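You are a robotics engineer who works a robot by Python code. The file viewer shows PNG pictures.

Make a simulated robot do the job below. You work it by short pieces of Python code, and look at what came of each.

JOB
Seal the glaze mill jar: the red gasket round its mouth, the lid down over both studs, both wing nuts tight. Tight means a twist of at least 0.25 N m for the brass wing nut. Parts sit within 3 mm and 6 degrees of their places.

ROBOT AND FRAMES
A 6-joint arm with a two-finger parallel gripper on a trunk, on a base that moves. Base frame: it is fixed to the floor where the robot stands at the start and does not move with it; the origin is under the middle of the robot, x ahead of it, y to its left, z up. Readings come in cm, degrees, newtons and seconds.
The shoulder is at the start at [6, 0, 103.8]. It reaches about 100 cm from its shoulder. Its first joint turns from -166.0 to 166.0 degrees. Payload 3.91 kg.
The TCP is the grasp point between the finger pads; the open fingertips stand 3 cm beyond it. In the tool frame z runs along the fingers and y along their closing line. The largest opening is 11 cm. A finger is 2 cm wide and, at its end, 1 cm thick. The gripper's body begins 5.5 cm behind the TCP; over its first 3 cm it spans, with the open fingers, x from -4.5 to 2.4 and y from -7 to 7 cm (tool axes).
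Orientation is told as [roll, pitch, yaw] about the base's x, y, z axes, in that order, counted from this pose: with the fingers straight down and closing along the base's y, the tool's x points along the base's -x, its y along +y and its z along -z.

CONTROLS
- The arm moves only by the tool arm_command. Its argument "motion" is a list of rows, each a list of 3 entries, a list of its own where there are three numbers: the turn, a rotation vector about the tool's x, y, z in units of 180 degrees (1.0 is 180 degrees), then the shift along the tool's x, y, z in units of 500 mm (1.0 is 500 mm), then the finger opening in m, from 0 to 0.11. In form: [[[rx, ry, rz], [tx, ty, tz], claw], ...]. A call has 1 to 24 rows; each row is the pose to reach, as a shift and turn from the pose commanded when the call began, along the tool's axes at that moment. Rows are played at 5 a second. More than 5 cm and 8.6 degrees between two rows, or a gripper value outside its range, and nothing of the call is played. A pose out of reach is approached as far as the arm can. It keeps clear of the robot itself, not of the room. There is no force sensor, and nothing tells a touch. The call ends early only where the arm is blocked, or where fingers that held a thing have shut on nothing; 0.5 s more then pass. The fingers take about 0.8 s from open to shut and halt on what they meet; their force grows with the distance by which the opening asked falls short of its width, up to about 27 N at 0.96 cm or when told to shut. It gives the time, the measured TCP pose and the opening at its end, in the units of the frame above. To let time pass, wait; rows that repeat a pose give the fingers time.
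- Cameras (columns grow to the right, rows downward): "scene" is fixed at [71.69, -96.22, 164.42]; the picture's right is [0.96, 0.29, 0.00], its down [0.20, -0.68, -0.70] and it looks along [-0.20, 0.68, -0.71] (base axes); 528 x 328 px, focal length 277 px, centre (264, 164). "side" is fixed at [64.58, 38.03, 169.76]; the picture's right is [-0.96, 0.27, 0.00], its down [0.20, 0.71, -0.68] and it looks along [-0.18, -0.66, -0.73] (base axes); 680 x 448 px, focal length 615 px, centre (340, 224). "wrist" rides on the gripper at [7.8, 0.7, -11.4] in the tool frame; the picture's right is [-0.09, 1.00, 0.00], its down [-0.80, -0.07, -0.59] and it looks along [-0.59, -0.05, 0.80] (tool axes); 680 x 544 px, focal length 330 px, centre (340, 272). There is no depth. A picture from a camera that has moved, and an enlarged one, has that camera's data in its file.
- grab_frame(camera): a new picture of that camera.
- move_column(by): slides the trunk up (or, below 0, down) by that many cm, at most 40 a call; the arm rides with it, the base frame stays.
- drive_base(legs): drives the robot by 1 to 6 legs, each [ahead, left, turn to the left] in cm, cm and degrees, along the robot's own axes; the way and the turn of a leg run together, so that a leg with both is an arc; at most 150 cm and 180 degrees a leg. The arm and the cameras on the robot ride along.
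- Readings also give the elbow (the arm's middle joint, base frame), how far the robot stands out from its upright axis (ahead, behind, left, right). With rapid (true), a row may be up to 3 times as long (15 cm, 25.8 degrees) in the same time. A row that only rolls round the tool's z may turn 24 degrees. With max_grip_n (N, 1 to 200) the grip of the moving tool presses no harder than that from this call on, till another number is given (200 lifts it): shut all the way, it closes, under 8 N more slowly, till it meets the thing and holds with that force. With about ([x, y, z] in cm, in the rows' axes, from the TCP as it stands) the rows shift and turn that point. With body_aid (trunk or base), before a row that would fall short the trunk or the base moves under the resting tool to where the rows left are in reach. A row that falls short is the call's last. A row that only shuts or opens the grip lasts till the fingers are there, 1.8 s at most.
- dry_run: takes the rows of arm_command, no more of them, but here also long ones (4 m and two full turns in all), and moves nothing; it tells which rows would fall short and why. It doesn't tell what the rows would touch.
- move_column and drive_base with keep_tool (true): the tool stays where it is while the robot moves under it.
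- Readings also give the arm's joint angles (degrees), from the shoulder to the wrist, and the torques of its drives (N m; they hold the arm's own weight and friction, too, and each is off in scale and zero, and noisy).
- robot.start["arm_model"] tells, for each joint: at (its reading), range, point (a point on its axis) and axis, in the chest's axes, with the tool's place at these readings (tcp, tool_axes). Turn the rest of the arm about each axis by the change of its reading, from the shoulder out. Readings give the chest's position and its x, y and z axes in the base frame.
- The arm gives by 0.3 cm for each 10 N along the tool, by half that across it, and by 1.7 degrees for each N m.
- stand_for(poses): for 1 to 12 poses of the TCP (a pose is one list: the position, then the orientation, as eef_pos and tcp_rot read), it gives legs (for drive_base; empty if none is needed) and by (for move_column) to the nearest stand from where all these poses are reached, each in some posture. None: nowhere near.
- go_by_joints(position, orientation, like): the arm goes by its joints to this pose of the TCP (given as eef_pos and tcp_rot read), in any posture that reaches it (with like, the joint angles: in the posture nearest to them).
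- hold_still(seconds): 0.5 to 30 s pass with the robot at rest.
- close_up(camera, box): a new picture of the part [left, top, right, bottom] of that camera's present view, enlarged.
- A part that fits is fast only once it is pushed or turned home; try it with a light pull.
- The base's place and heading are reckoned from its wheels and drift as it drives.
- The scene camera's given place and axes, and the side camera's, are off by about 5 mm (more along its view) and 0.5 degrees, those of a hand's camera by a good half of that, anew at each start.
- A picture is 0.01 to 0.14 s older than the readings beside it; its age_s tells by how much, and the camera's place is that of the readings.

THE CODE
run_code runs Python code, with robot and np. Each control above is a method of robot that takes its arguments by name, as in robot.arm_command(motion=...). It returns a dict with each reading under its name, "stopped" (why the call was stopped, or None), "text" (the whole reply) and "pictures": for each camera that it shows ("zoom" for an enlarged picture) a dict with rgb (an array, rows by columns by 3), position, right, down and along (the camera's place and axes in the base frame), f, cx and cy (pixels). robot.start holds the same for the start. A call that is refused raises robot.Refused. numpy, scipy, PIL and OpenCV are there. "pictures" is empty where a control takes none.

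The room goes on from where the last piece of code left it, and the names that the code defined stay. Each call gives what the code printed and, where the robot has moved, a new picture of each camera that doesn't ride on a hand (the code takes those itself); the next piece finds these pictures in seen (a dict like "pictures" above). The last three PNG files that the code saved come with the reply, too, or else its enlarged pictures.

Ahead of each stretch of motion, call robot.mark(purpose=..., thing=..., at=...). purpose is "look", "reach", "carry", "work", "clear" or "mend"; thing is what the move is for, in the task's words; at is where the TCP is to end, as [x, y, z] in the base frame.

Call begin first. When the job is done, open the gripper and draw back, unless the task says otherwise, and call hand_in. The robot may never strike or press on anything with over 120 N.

Request:
begin()

```text
The code runs in /workdir/runs/start0.
t: 0.0
eef_pos: [41.15, 15.31, 122.93]
tcp_rot: [0.0, 0.0, 0.1]
finger_gap: 11.0
joint angles: [-33.3, 8.6, 0.0, 79.3, 0.0, 92.1, 33.3]
joint torques: [-0.32, -10.14, 0.12, -9.98, -0.86, 0.05, 0.01]
elbow: [7.16, 0.87, 147.07]
trunk travel left (down, up): [-45.3, 8.7]
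robot x, y, heading: [-0.05, -0.27, 0.3]
stands out: [46.0, 28.0, 28.0, 28.0]
chest position: [0.11, 0.0, 103.81]
chest axes: [[1.0, 0.0, -0.0003], [0.0, 1.0, -0.0004], [0.0003, 0.0004, 1.0]]
at 0 s; pictures: scene, side
```

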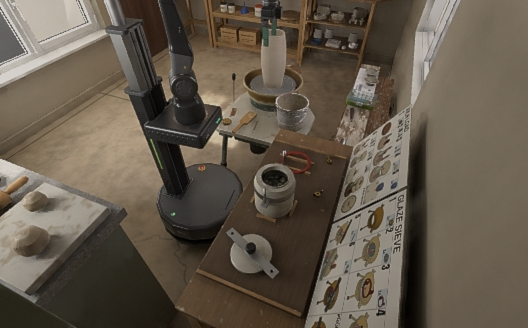

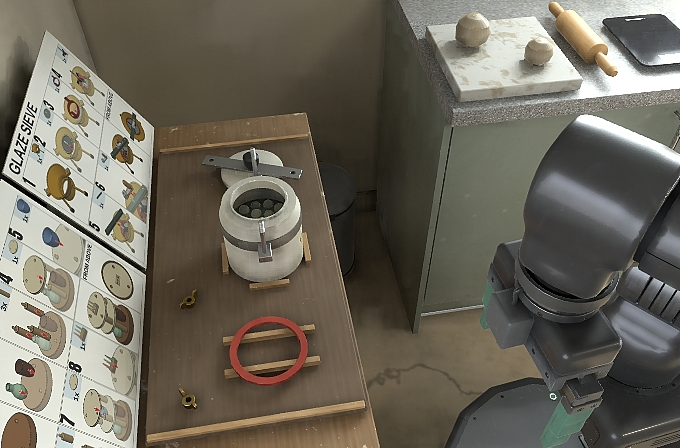

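```python
from PIL import Image
import json
print(robot.start.keys())
print(robot.start['text'])
print(robot.start['arm_model'])
for k,v in robot.start['pictures'].items():
    print(k,{a:b for a,b in v.items() if a!='rgb'})
def cu(cam,box,name):
    r=robot.close_up(camera=cam,box=box)
    p=r['pictures']['zoom']
    Image.fromarray(p['rgb']).save(name+'.png')
    print(name,p['rgb'].shape,{a:b for a,b in p.items() if a!='rgb'})
    return p
z1=cu('side',[190,130,330,300],'z1')
z2=cu('side',[160,280,340,420],'z2')
z3=cu('scene',[215,140,335,290],'z3')
```

```text
dict_keys(['stopped', 'text', 't', 'eef_pos', 'tcp_rot', 'finger_gap', 'joint angles', 'joint torques', 'elbow', 'trunk travel left (down, up)', 'robot x, y, heading', 'stands out', 'chest position', 'chest axes', 'pictures', 'arm_model'])
t: 0.0
eef_pos: [41.15, 15.31, 122.93]
tcp_rot: [0.0, 0.0, 0.1]
finger_gap: 11.0
joint angles: [-33.3, 8.6, 0.0, 79.3, 0.0, 92.1, 33.3]
joint torques: [-0.32, -10.14, 0.12, -9.98, -0.86, 0.05, 0.01]
elbow: [7.16, 0.87, 147.07]
trunk travel left (down, up): [-45.3, 8.7]
robot x, y, heading: [-0.05, -0.27, 0.3]
stands out: [46.0, 28.0, 28.0, 28.0]
chest position: [0.11, 0.0, 103.81]
chest axes: [[1.0, 0.0, -0.0003], [0.0, 1.0, -0.0004], [0.0003, 0.0004, 1.0]]
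{'at': [-33.33, 8.62, 0.0, 79.28, 0.0, 92.1, 33.33], 'range': [[-164.0, 164.0], [-84.0, 118.0], [0.0, 0.0], [2.0, 152.0], [-164.0, 164.0], [-115.0, 115.0], [-172.0, 172.0]], 'point': [[5.97, -0.04, -17.99], [5.97, -0.04, 0.01], [7.58, 1.01, 12.77], [7.21, 0.76, 43.28], [16.98, 7.19, 38.71], [41.0, 15.19, 39.62], [41.0, 15.2, 32.62]], 'axis': [[0.0003, 0.0004, -1.0], [-0.5495, 0.8355, 0.0002], [0.0, 0.0, 0.0], [-0.5495, 0.8355, 0.0002], [0.835, 0.5491, 0.0372], [-0.5495, 0.8355, 0.0001], [0.0003, 0.0003, -1.0]], 'slides': [False, False, False, False, False, False, False], 'tcp': [41.01, 15.2, 19.12], 'tool_axes': [[-1.0, -0.0001, -0.0003], [-0.0001, 1.0, 0.0003], [0.0003, 0.0003, -1.0]]}
scene {'position': array([ 71.69, -96.22, 164.42]), 'right': array([0.9578, 0.2876, 0.    ]), 'down': array([ 0.2039, -0.6792, -0.705 ]), 'along': array([-0.2027,  0.6752, -0.7092]), 'f': 277.1, 'cx': 264.0, 'cy': 164.0, 'age_s': 0.111}
wrist {'position': array([ 33.22,  15.98, 134.02]), 'right': array([ 0.087 ,  0.9962, -0.0028]), 'down': array([ 0.8016, -0.0684,  0.5939]), 'along': array([ 0.5915, -0.054 , -0.8045]), 'f': 329.5, 'cx': 340.0, 'cy': 272.0, 'age_s': 0.127}
side {'position': array([ 64.58,  38.03, 169.76]), 'right': array([-0.9638,  0.2665,  0.    ]), 'down': array([ 0.195 ,  0.7052, -0.6817]), 'along': array([-0.1817, -0.657 , -0.7316]), 'f': 615.4, 'cx': 340.0, 'cy': 224.0, 'age_s': 0.11}
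z1 (448, 680, 3) {'position': array([ 64.58,  38.03, 169.76]), 'right': array([-0.9638,  0.2665,  0.    ]), 'down': array([ 0.195 ,  0.7052, -0.6817]), 'along': array([-0.1817, -0.657 , -0.7316]), 'f': 1621.9, 'cx': 550.8, 'cy': 247.7, 'age_s': 0.11}
z2 (448, 680, 3) {'position': array([ 64.58,  38.03, 169.76]), 'right': array([-0.9638,  0.2665,  0.    ]), 'down': array([ 0.195 ,  0.7052, -0.6817]), 'along': array([-0.1817, -0.657 , -0.7316]), 'f': 1969.4, 'cx': 628.0, 'cy': -179.2, 'age_s': 0.11}
z3 (328, 528, 3) {'position': array([ 71.69, -96.22, 164.42]), 'right': array([0.9578, 0.2876, 0.    ]), 'down': array([ 0.2039, -0.6792, -0.705 ]), 'along': array([-0.2027,  0.6752, -0.7092]), 'f': 605.8, 'cx': 239.9, 'cy': 52.5, 'age_s': 0.111}
at 0 s; pictures: z1.png, z2.png, z3.png
```

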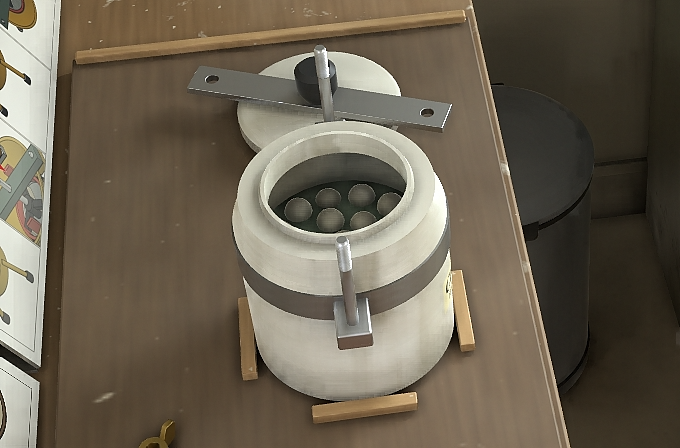

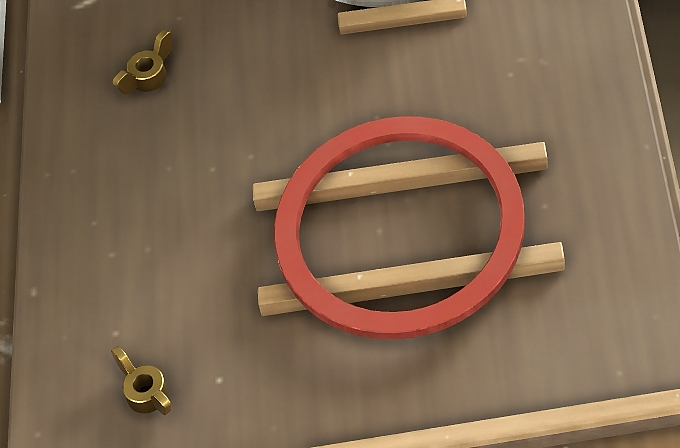

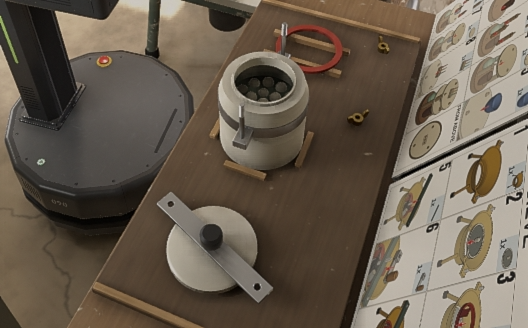

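```python
w0=robot.grab_frame(camera='wrist')['pictures']['wrist']
Image.fromarray(w0['rgb']).save('w0.png')
z4=cu('scene',[300,100,420,328],'z4')
z5=cu('side',[0,180,160,448],'z5')
```

```text
z4 (328, 528, 3) {'position': array([ 71.69, -96.22, 164.42]), 'right': array([0.9578, 0.2876, 0.    ]), 'down': array([ 0.2039, -0.6792, -0.705 ]), 'along': array([-0.2027,  0.6752, -0.7092]), 'f': 398.6, 'cx': 148.2, 'cy': 92.1, 'age_s': 0.111}
z5 (448, 680, 3) {'position': array([ 64.58,  38.03, 169.76]), 'right': array([-0.9638,  0.2665,  0.    ]), 'down': array([ 0.195 ,  0.7052, -0.6817]), 'along': array([-0.1817, -0.657 , -0.7316]), 'f': 1028.8, 'cx': 568.4, 'cy': 73.6, 'age_s': 0.11}
at 0 s; pictures: w0.png, z4.png, z5.png
```

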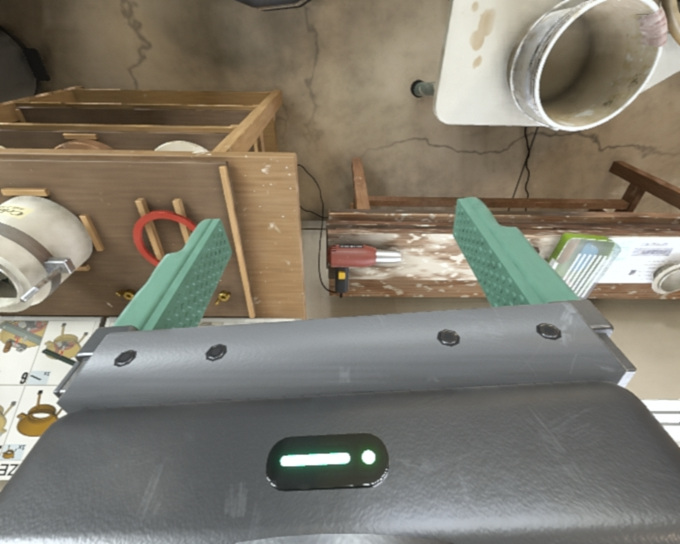

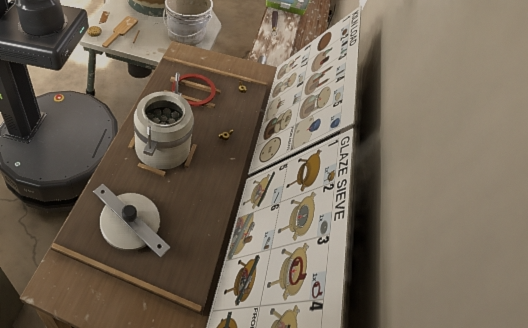

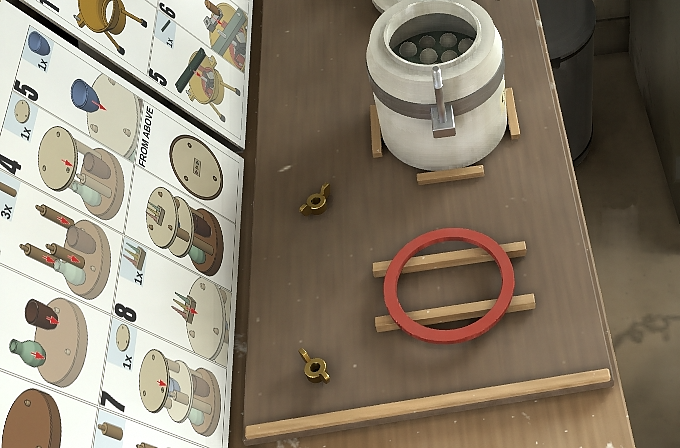

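```python
def cu(cam,box,name,up=1):
    r=robot.close_up(camera=cam,box=box)
    p=r['pictures']['zoom']
    im=Image.fromarray(p['rgb'])
    if up!=1:
        im=im.resize((im.width*up,im.height*up),Image.BICUBIC)
        p=dict(p); p['rgb']=np.array(im); p['f']*=up; p['cx']*=up; p['cy']*=up
    im.save(name+'.png')
    print(name,p['rgb'].shape,p['f'],p['cx'],p['cy'])
    return p
a1=cu('side',[205,140,318,215],'a1',2)
a2=cu('side',[205,195,318,270],'a2',2)
a3=cu('scene',[228,145,328,207],'a3',2)
```

```text
a1 (896, 1360, 3) 7352.4 1617.8 1003.6
a2 (896, 1360, 3) 7352.4 1617.8 346.4
a3 (656, 1056, 3) 2925.6 380.2 201.2
at 0 s; pictures: a1.png, a2.png, a3.png
```

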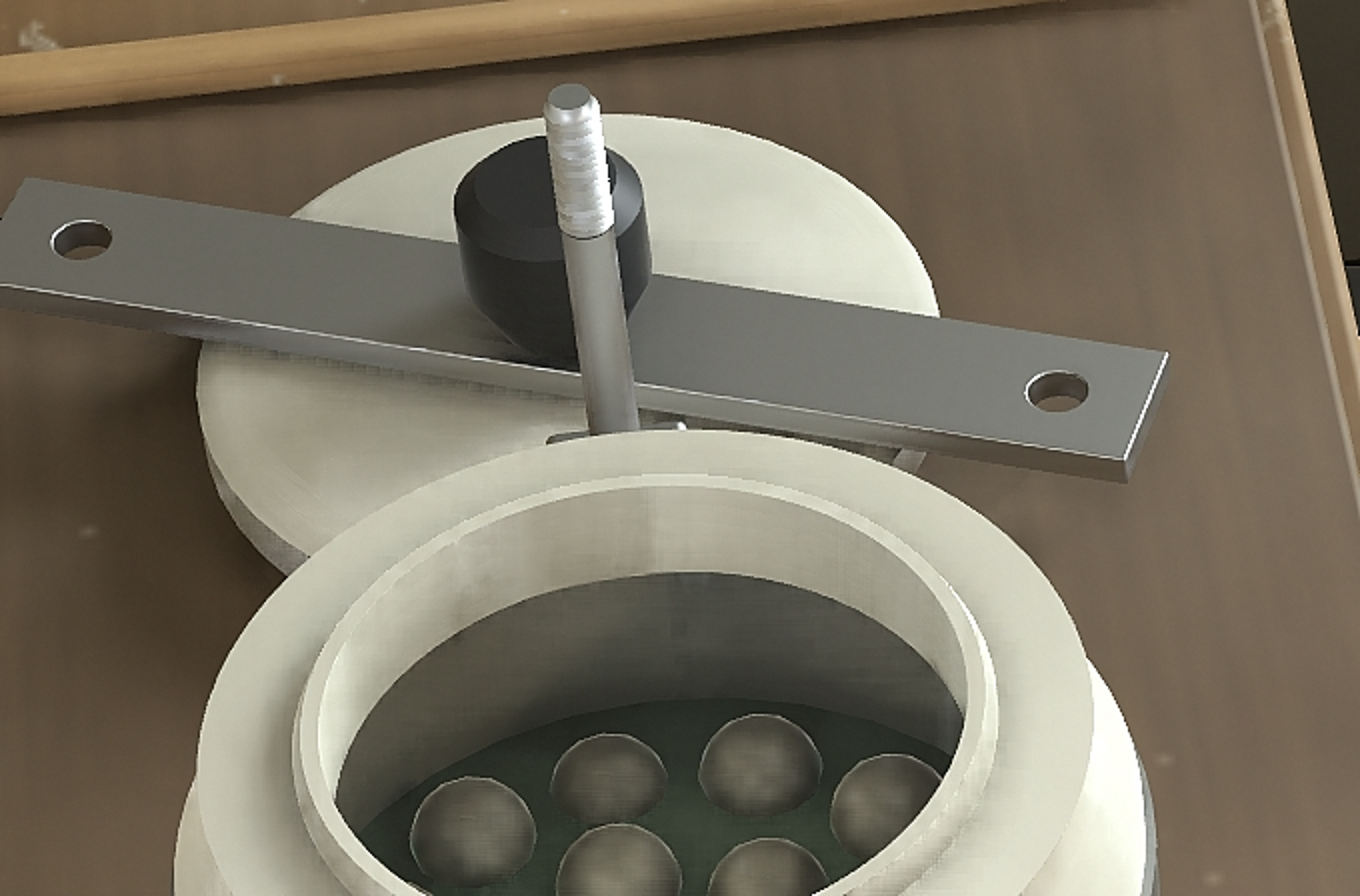

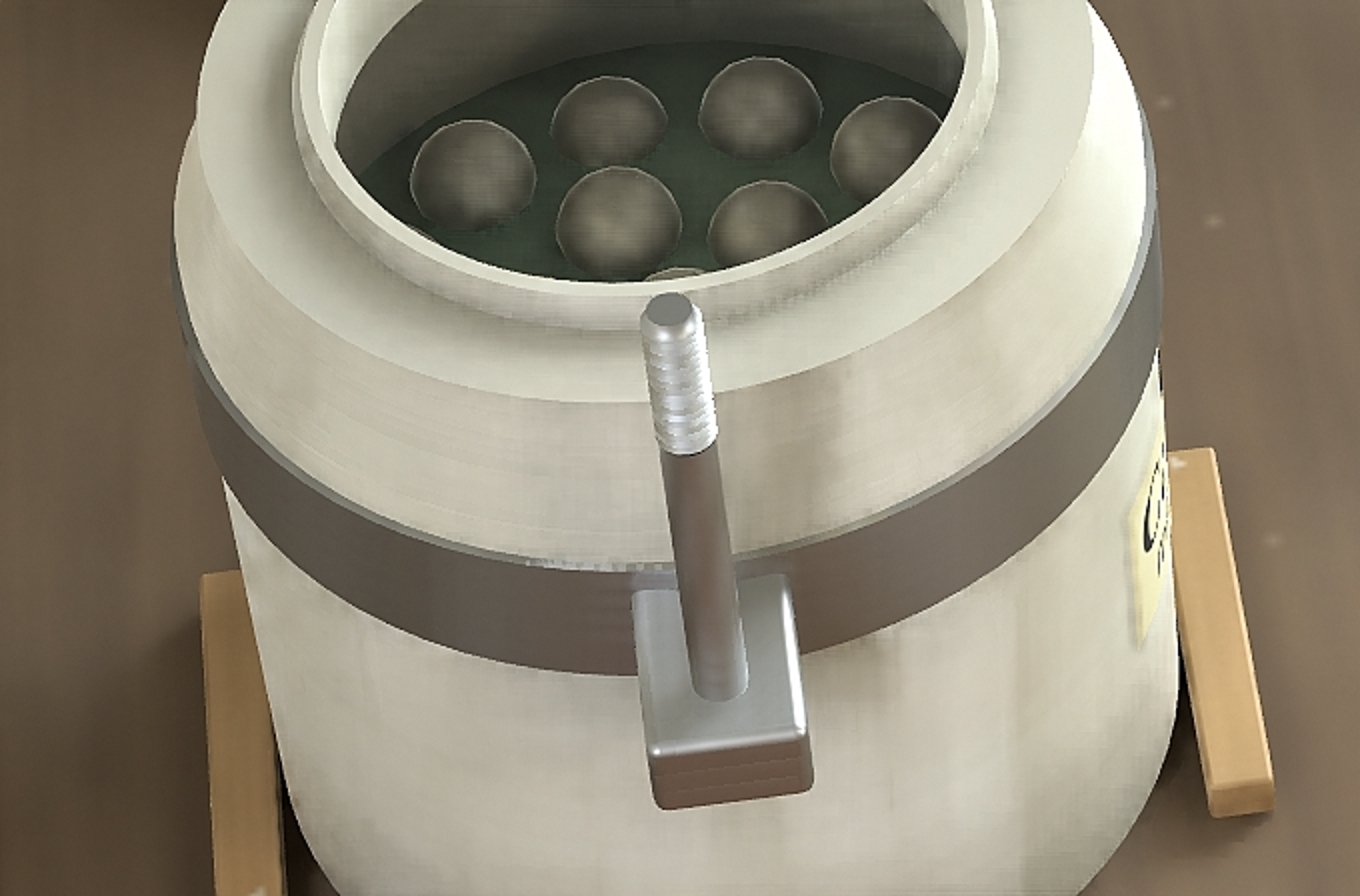

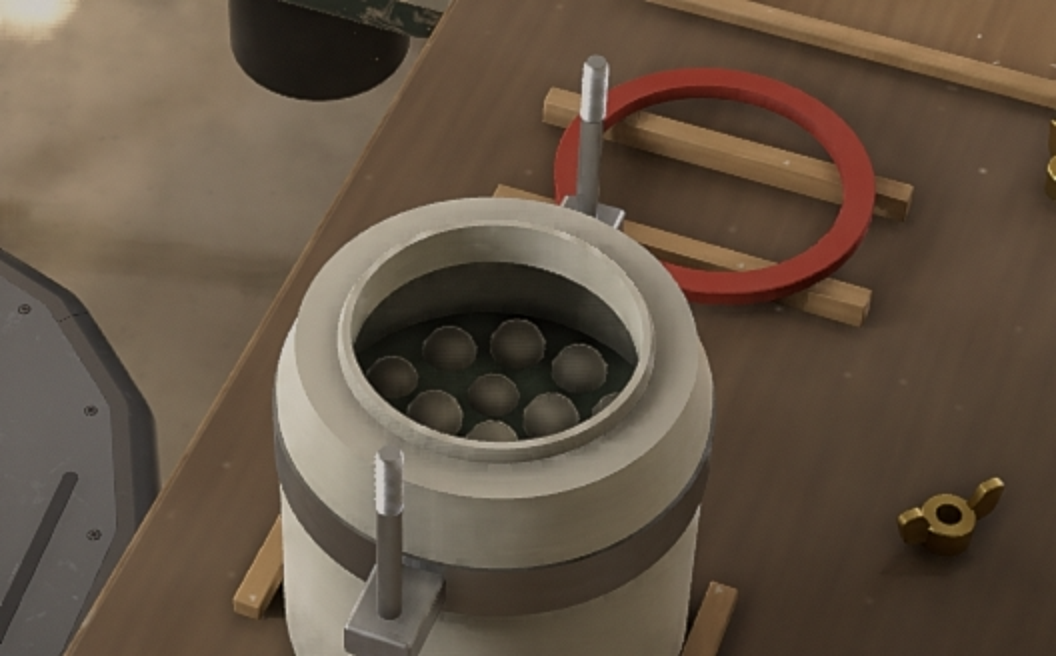

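```python
a4=cu('side',[150,275,230,328],'a4',2)
a5=cu('side',[150,372,230,425],'a5',2)
a6=cu('scene',[210,220,305,280],'a6',2)
```

```text
a4 (896, 1360, 3) 10404.4 3215.8 -862.2
a5 (896, 1360, 3) 10404.4 3215.8 -2502.0
a6 (656, 1056, 3) 3029.0 599.0 -612.2
at 0 s; pictures: a4.png, a5.png, a6.png
```

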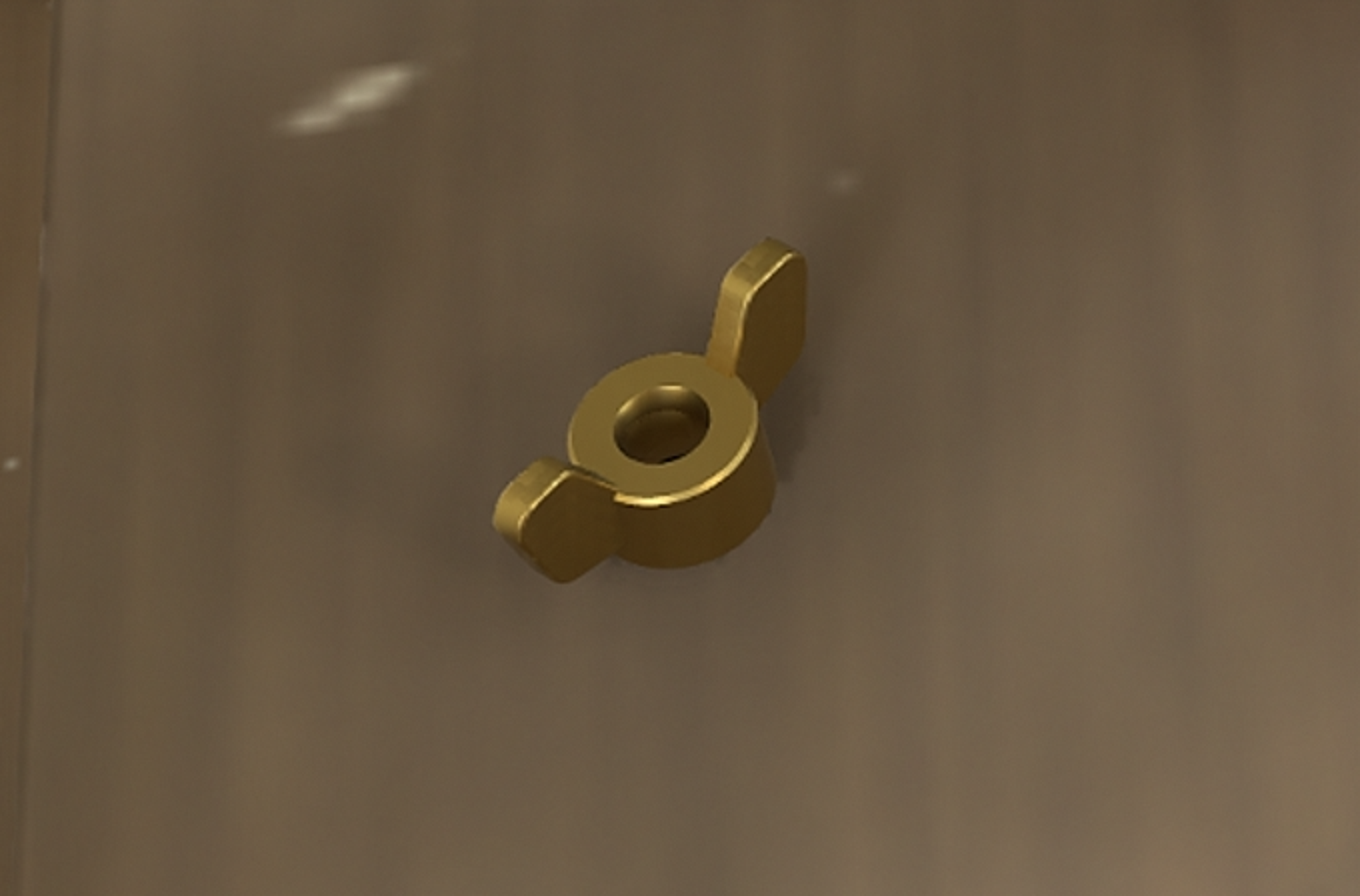

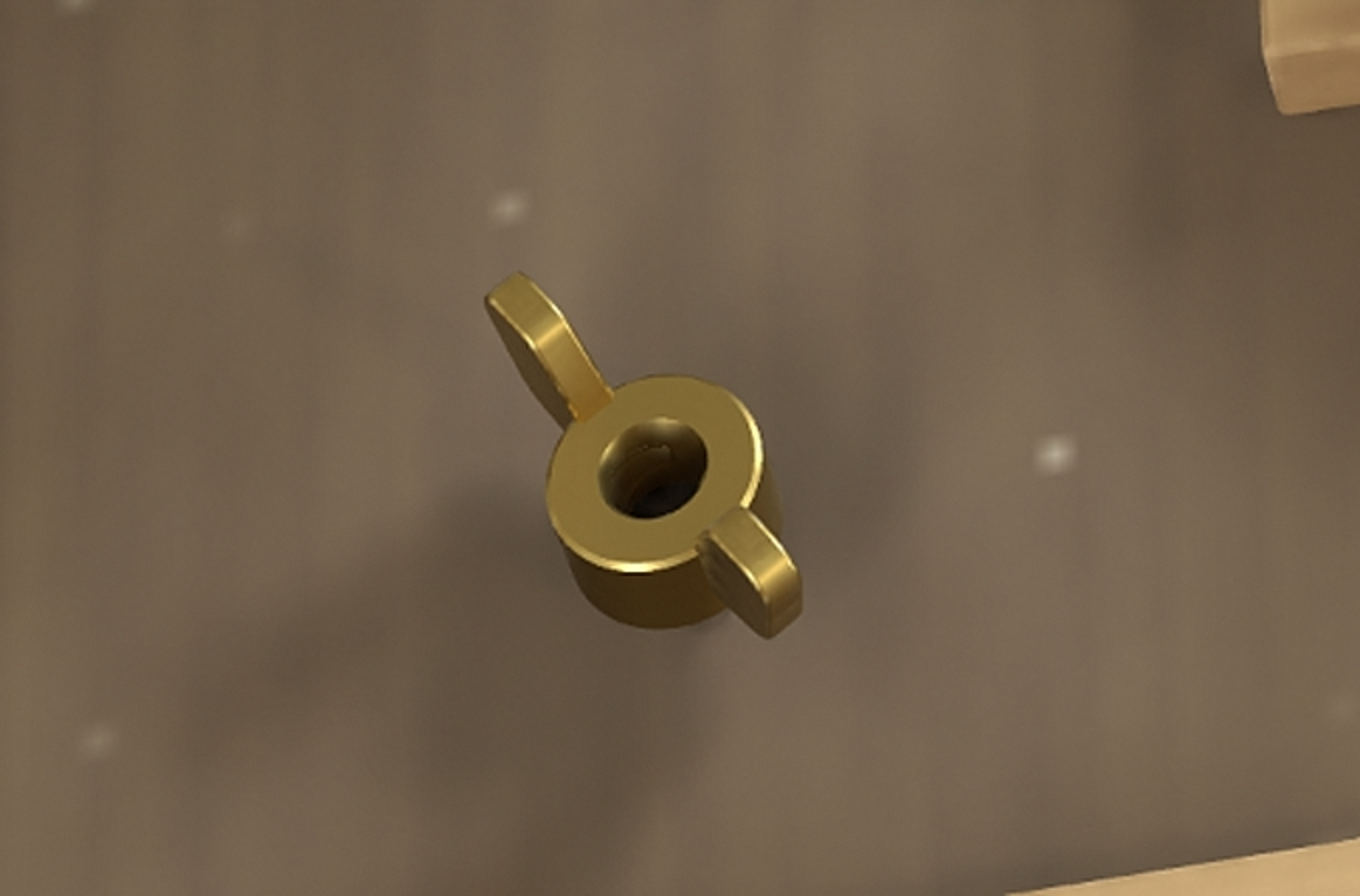

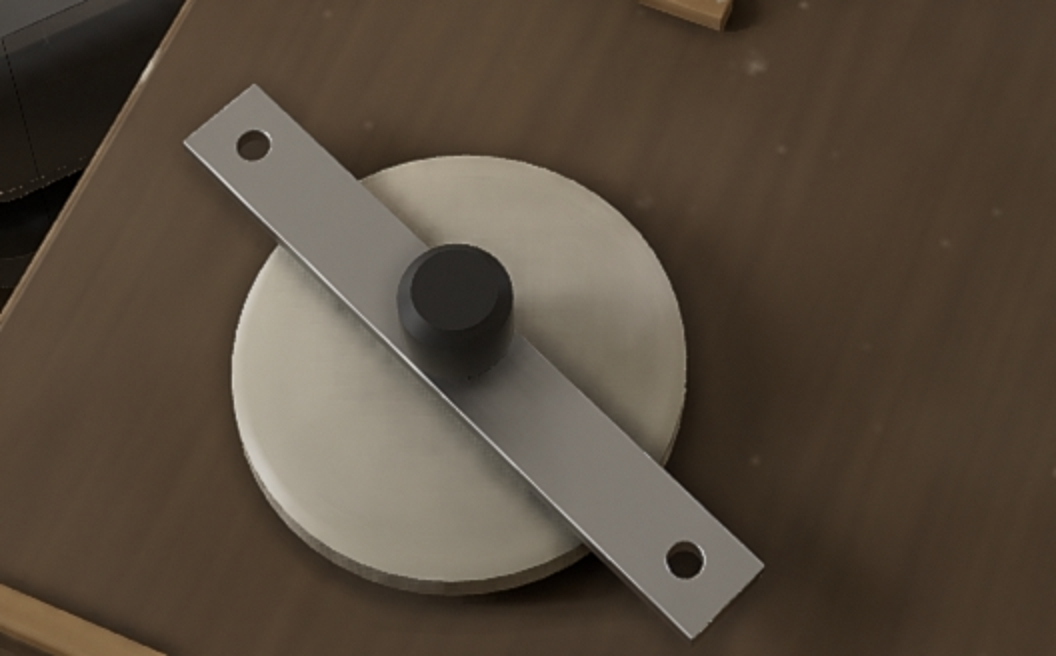

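```python
a7=cu('side',[212,310,328,390],'a7',2)
a8=cu('scene',[275,145,363,200],'a8',2)
a9=cu('side',[190,165,334,260],'a9',2)
```

```text
a7 (896, 1360, 3) 6892.8 1464.0 -963.2
a8 (656, 1056, 3) 3304.4 -128.0 226.6
a9 (896, 1360, 3) 5804.6 1415.6 556.4
at 0 s; pictures: a7.png, a8.png, a9.png
```

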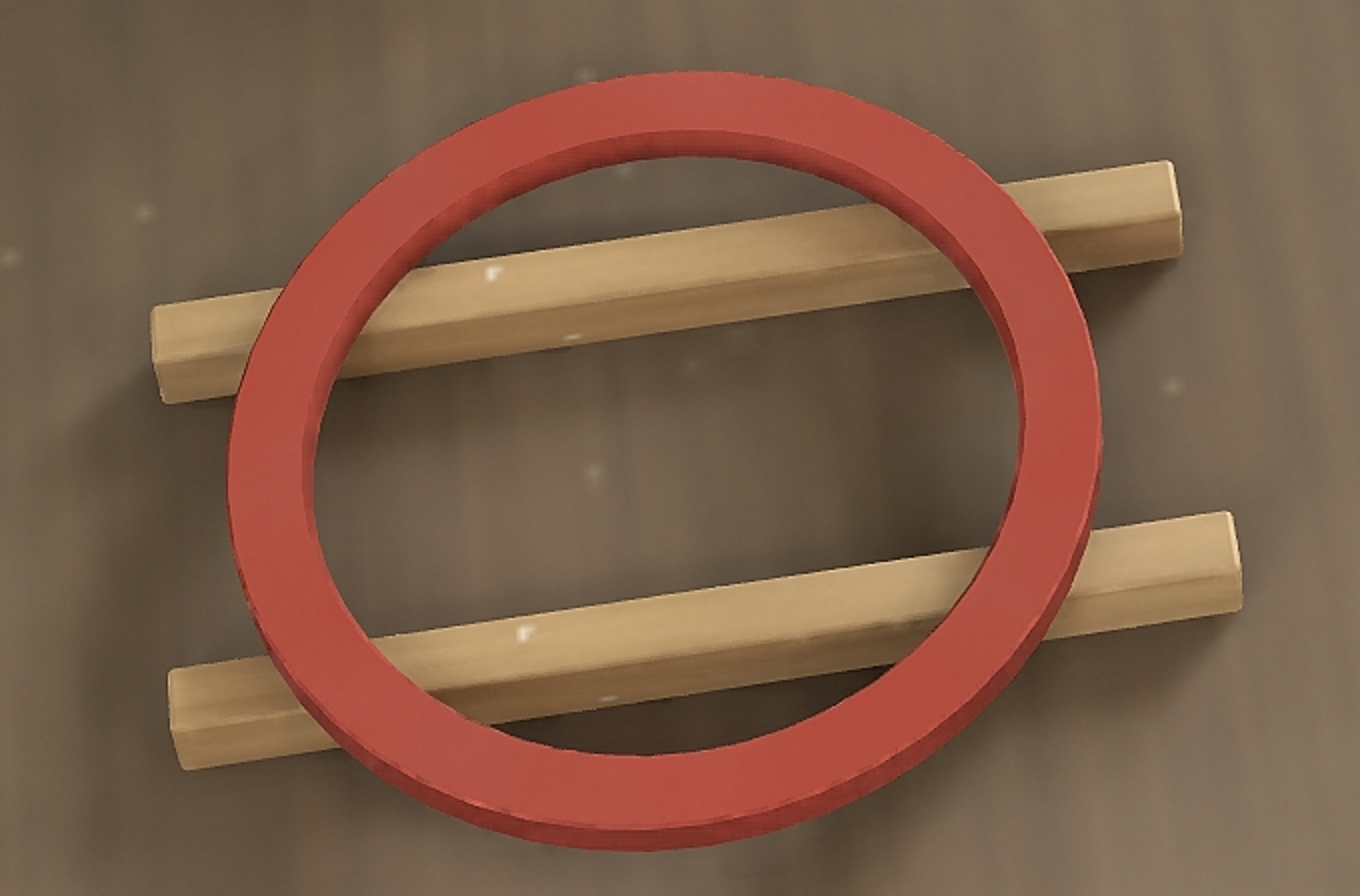

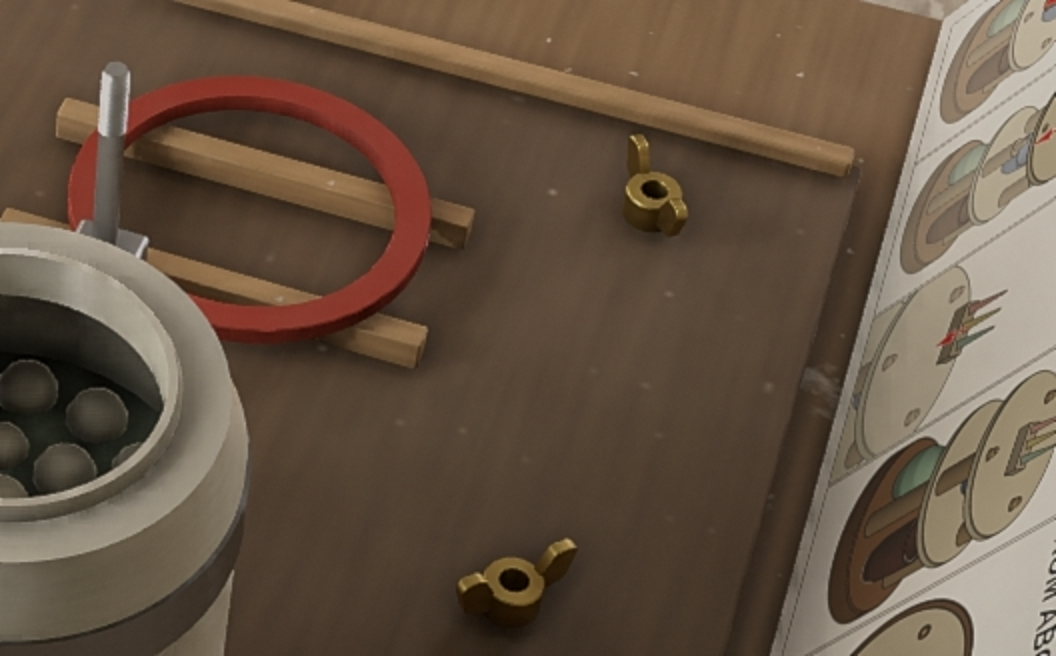

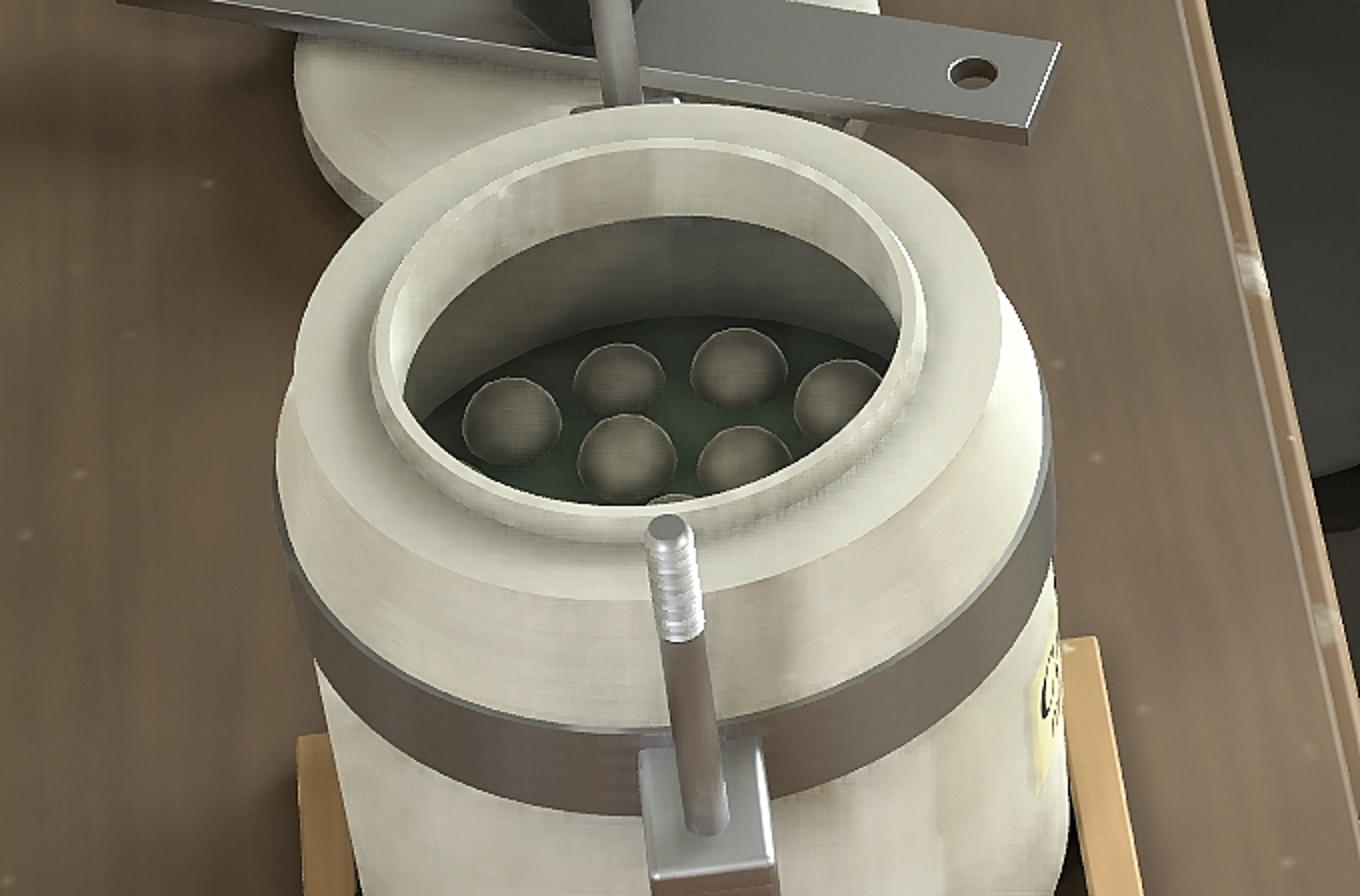

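```python
def ray(p,u,v):
    d=p['along']+p['right']*(u-p['cx'])/p['f']+p['down']*(v-p['cy'])/p['f']
    return np.array(p['position'],float),d/np.linalg.norm(d)
def tri(obs):
    A=np.zeros((3,3));b=np.zeros(3);rs=[]
    for p,u,v in obs:
        o,d=ray(p,u,v);M=np.eye(3)-np.outer(d,d);A+=M;b+=M@o;rs.append((o,M))
    X=np.linalg.solve(A,b)
    return X,[np.round(M@(X-o),2) for o,M in rs]
def onz(p,u,v,z):
    o,d=ray(p,u,v);return o+d*(z-o[2])/d[2]
def proj(p,X):
    X=np.asarray(X,float)-p['position']
    z=X@p['along']
    return np.stack([p['cx']+p['f']*(X@p['right'])/z,p['cy']+p['f']*(X@p['down'])/z],-1)
np.set_printoptions(precision=2,suppress=True)
F={'studA':[(a2,669,308),(a3,597,61)],
'studB':[(a1,569,96),(a3,389,454)],
'thrA':[(a2,689,437),(a3,592,116)],
'thrB':[(a1,588,222),(a3,389,506)],
'nut1':[(a4,662,424),(a8,515,579)],
'nut2':[(a5,653,468),(a8,654,189)],
'hole1':[(a1,1057,391),(a6,254,145)],
'hole2':[(a1,81,240),(a6,685,559)],
'c1':[(a1,1168,352),(a6,184,143)],
'c2':[(a1,1127,461),(a6,254,84)],
'c3':[(a1,26,178),(a6,692,638)],
'knob':[(a1,545,183),(a6,455,288)],
'spot1':[(a7,526,633),(a8,331,184)],
'spot2':[(a7,493,273),(a8,279,300)],
'tab1':[(a5,1054,454),(a8,552,191)],
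'tab2':[(a5,508,206),(a8,669,294)],
'r1':[(a7,170,670),(a8,468,223)],
'r2':[(a7,1240,570),(a8,66,99)],
}
P={}
for k,o in F.items():
    X,r=tri(o);P[k]=X;print(k,X,r[0])
print(np.linalg.norm(P['studA']-P['studB']),np.linalg.norm(P['hole1']-P['hole2']))
```

```text
studA [ 58.73 -27.73 100.95] [-0.33 -0.02  0.05]
studB [ 56.99 -45.29 100.86] [-0.32 -0.02  0.06]
thrA [ 58.7  -27.72  98.49] [-0.34 -0.02  0.05]
thrB [ 56.97 -45.25  98.48] [-0.31 -0.02  0.06]
nut1 [ 72.56 -28.7   84.06] [-0.31 -0.02 -0.02]
nut2 [ 74.52 -10.17  84.13] [-0.35 -0.02 -0.03]
hole1 [ 48.73 -54.07  85.42] [-0.29 -0.02  0.07]
hole2 [ 64.21 -62.35  85.4 ] [-0.3  -0.02  0.02]
c1 [ 46.69 -54.58  85.38] [-0.27 -0.02  0.08]
c2 [ 47.96 -52.11  85.36] [-0.29 -0.02  0.08]
c3 [ 64.94 -64.3   85.36] [-0.29 -0.02  0.02]
knob [ 56.48 -58.19  88.4 ] [-0.3  -0.02  0.05]
spot1 [ 63.73 -13.08  84.02] [-0.34 -0.02  0.01]
spot2 [ 63.14 -19.05  84.  ] [-0.34 -0.02  0.02]
tab1 [ 71.15 -10.03  82.93] [-0.37 -0.02 -0.02]
tab2 [ 75.69 -13.84  82.89] [-0.34 -0.02 -0.03]
r1 [ 68.6  -13.74  84.16] [-0.33 -0.02 -0.01]
r2 [ 53.83 -11.47  83.92] [-0.34 -0.02  0.05]
17.64411506731607 17.560740235685383
at 0 s; pictures: none, as the robot has not moved
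```

```python
from scipy.spatial.transform import Rotation as Rot
R0=np.diag([-1.,1,-1])
def Rof(rpy): return Rot.from_euler('xyz',rpy,degrees=True).as_matrix()@R0
st=robot.start
print(st['eef_pos'],st['tcp_rot'])
Rt=Rof(st['tcp_rot']);pt=np.array(st['eef_pos'])
for c in ['side','scene','wrist']:
    print(c,[proj(st['pictures'][c],pt+Rt@np.array([x,y,3])) for x in(-1,1) for y in (-5.5,5.5)])
g1=cu('side',[455,260,640,448],'g1',2)
g2=cu('scene',[226,0,314,55],'g2',2)
g3=cu('wrist',[110,170,600,340],'g3',2)
```

```text
[41.15, 15.31, 122.93] [0.0, 0.0, 0.1]
side [array([486.78, 325.03]), array([542.25, 431.14]), array([505.83, 320.35]), array([563.54, 425.07])]
scene [array([269.61,  45.49]), array([276.73,  35.28]), array([264.74,  44.9 ]), array([272.15,  34.76])]
wrist [array([236.47, 256.84]), array([453.43, 240.81]), array([225.  , 222.22]), array([458.42, 203.55])]
g1 (896, 1360, 3) 2933.2 -260.4 -171.6
g2 (656, 1056, 3) 3304.4 456.4 1956.0
g3 (1088, 1360, 3) 914.6 638.4 591.2
at 0 s; pictures: g1.png, g2.png, g3.png
```

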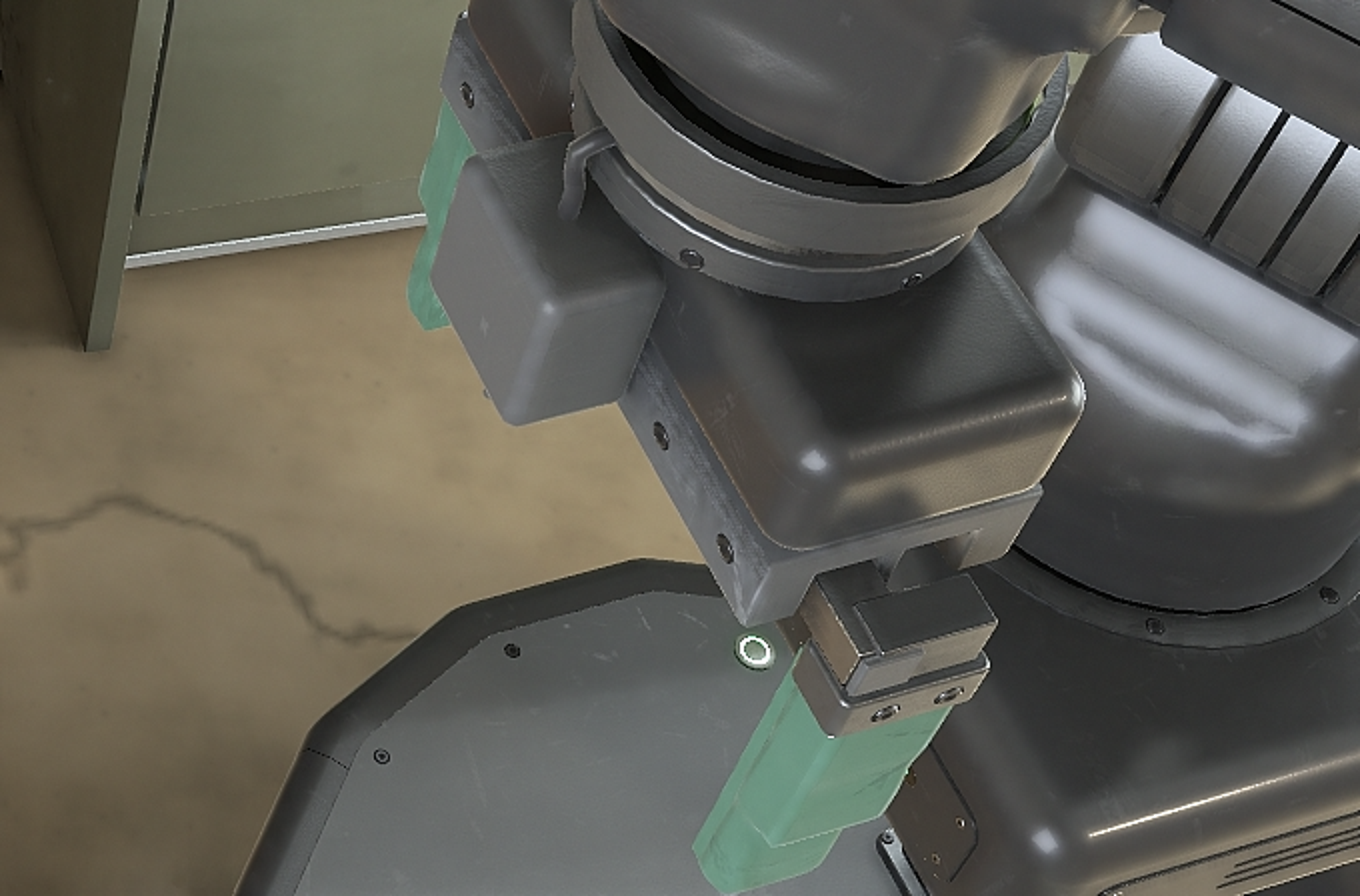

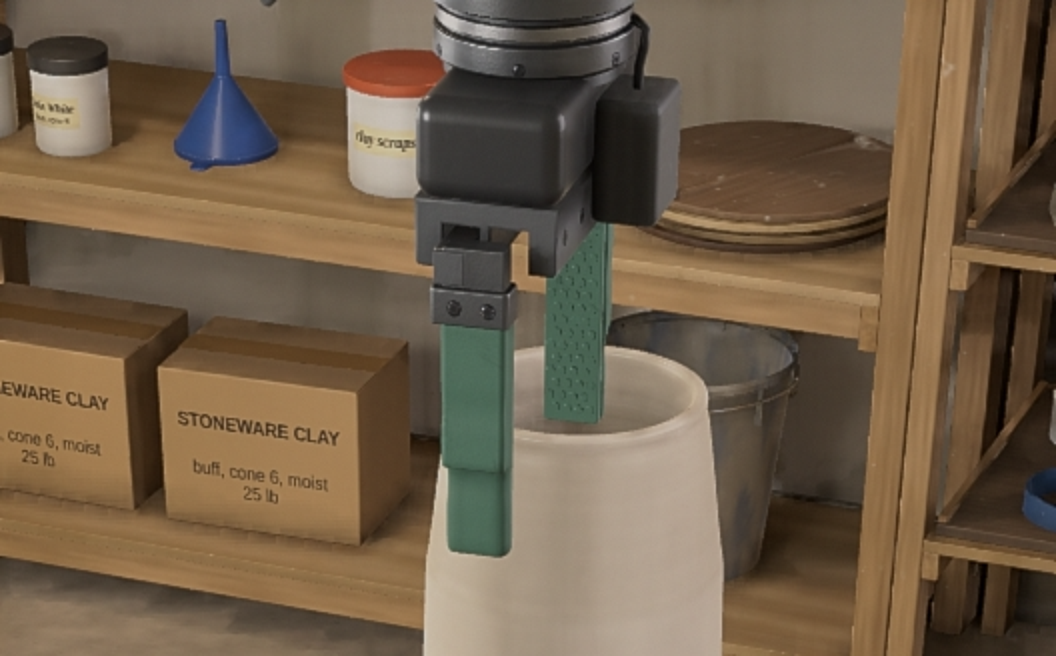

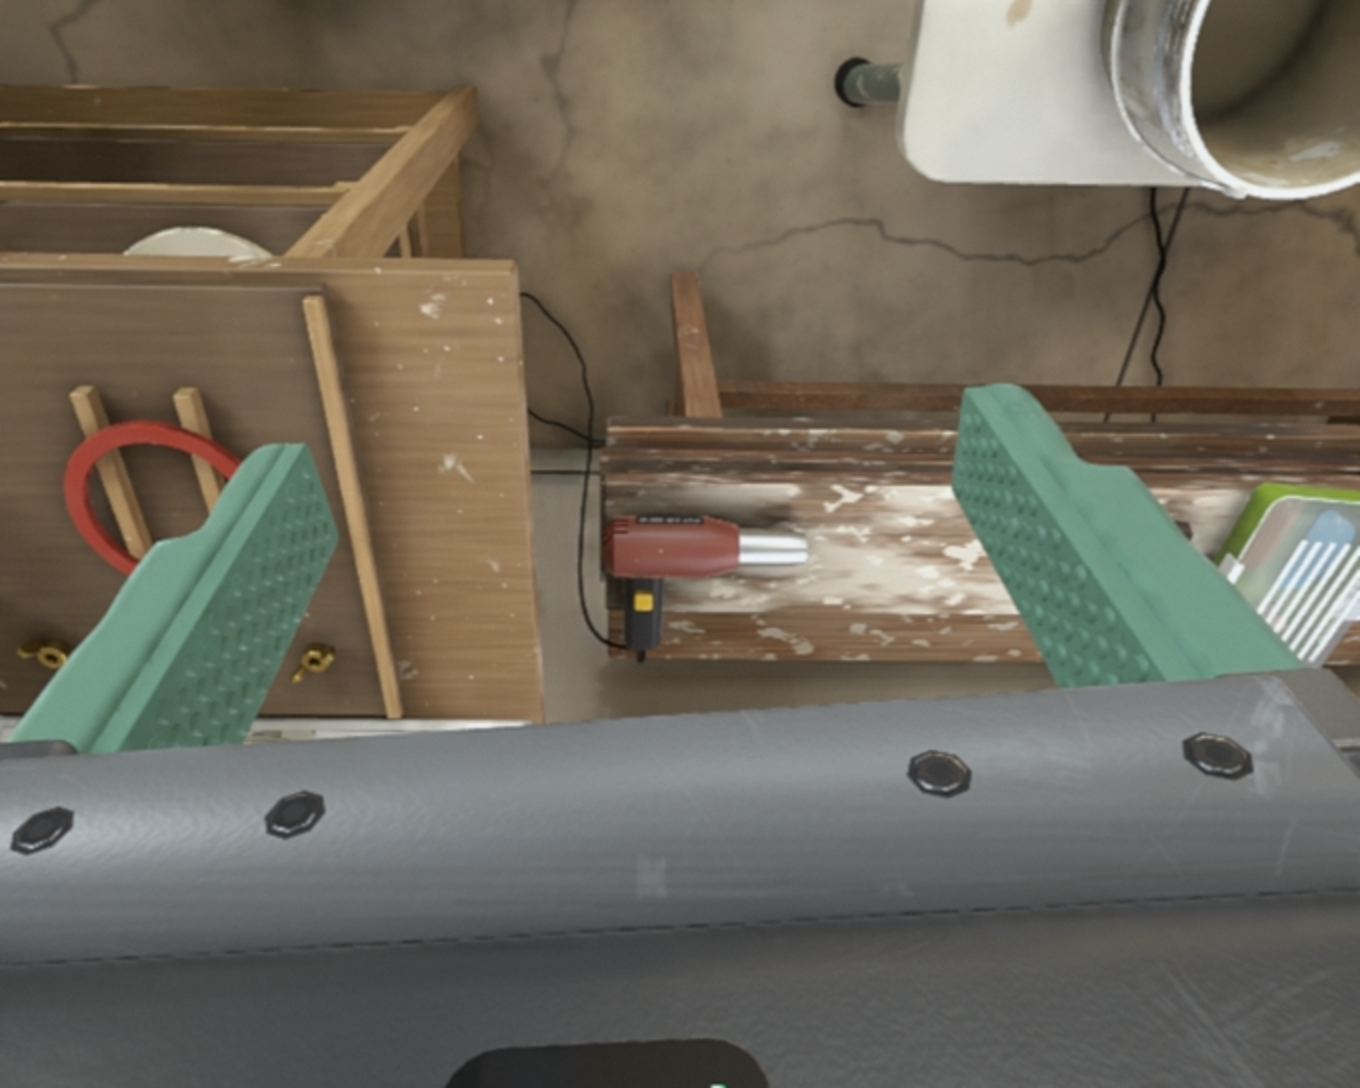

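```python
from scipy.optimize import least_squares
import cv2
from PIL import ImageDraw
print(proj(g2,st['pictures']['wrist']['position']))
for g in (g1,g2,g3):
    print([(x,y,proj(g,pt+Rt@np.array([x,y,3]))) for x in(-1,1) for y in (-6.5,-5.5,5.5,6.5)])
print(Rt.T@(w0['position']-pt),Rt.T@w0['right'],Rt.T@w0['down'],Rt.T@w0['along'],w0['position'])
g4=cu('wrist',[0,180,150,320],'g4',2)
g5=cu('side',[520,385,615,448],'g5',2)
g6=cu('side',[440,280,535,343],'g6',2)
```

```text
[312.49 -12.47]
[(-1, -6.5, array([418.34, 270.05])), (-1, -5.5, array([439.2 , 309.96])), (-1, 5.5, array([703.58, 815.71])), (-1, 6.5, array([731.31, 868.77])), (1, -6.5, array([508.26, 248.2 ])), (1, -5.5, array([529.98, 287.63])), (1, 5.5, array([805.06, 786.75])), (1, 6.5, array([833.89, 839.06]))]
[(-1, -6.5, array([515.04, 554.69])), (-1, -5.5, array([523.33, 542.79])), (-1, 5.5, array([608.23, 420.97])), (-1, 6.5, array([615.41, 410.66])), (1, -6.5, array([456.64, 547.57])), (1, -5.5, array([465.27, 535.76])), (1, 5.5, array([553.56, 414.81])), (1, 6.5, array([561.03, 404.57]))]
[(-1, -6.5, array([298.41, 553.01])), (-1, -5.5, array([351.04, 549.12])), (-1, 5.5, array([953.26, 504.61])), (-1, 6.5, array([1010.22,  500.4 ])), (1, -6.5, array([262.75, 457.53])), (1, -5.5, array([319.2 , 453.02])), (1, 5.5, array([967.11, 401.21])), (1, 6.5, array([1028.58,  396.29]))]
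[  7.93   0.68 -11.09] [-0.09  1.    0.  ] [-0.8  -0.07 -0.59] [-0.59 -0.06  0.8 ] [ 33.22  15.98 134.02]
g4 (1088, 1360, 3) 2560.6 2642.2 715.0
g5 (896, 1360, 3) 8752.8 -2555.6 -2289.8
g6 (896, 1360, 3) 8752.8 -1417.8 -796.4
at 0 s; pictures: g4.png, g5.png, g6.png
```

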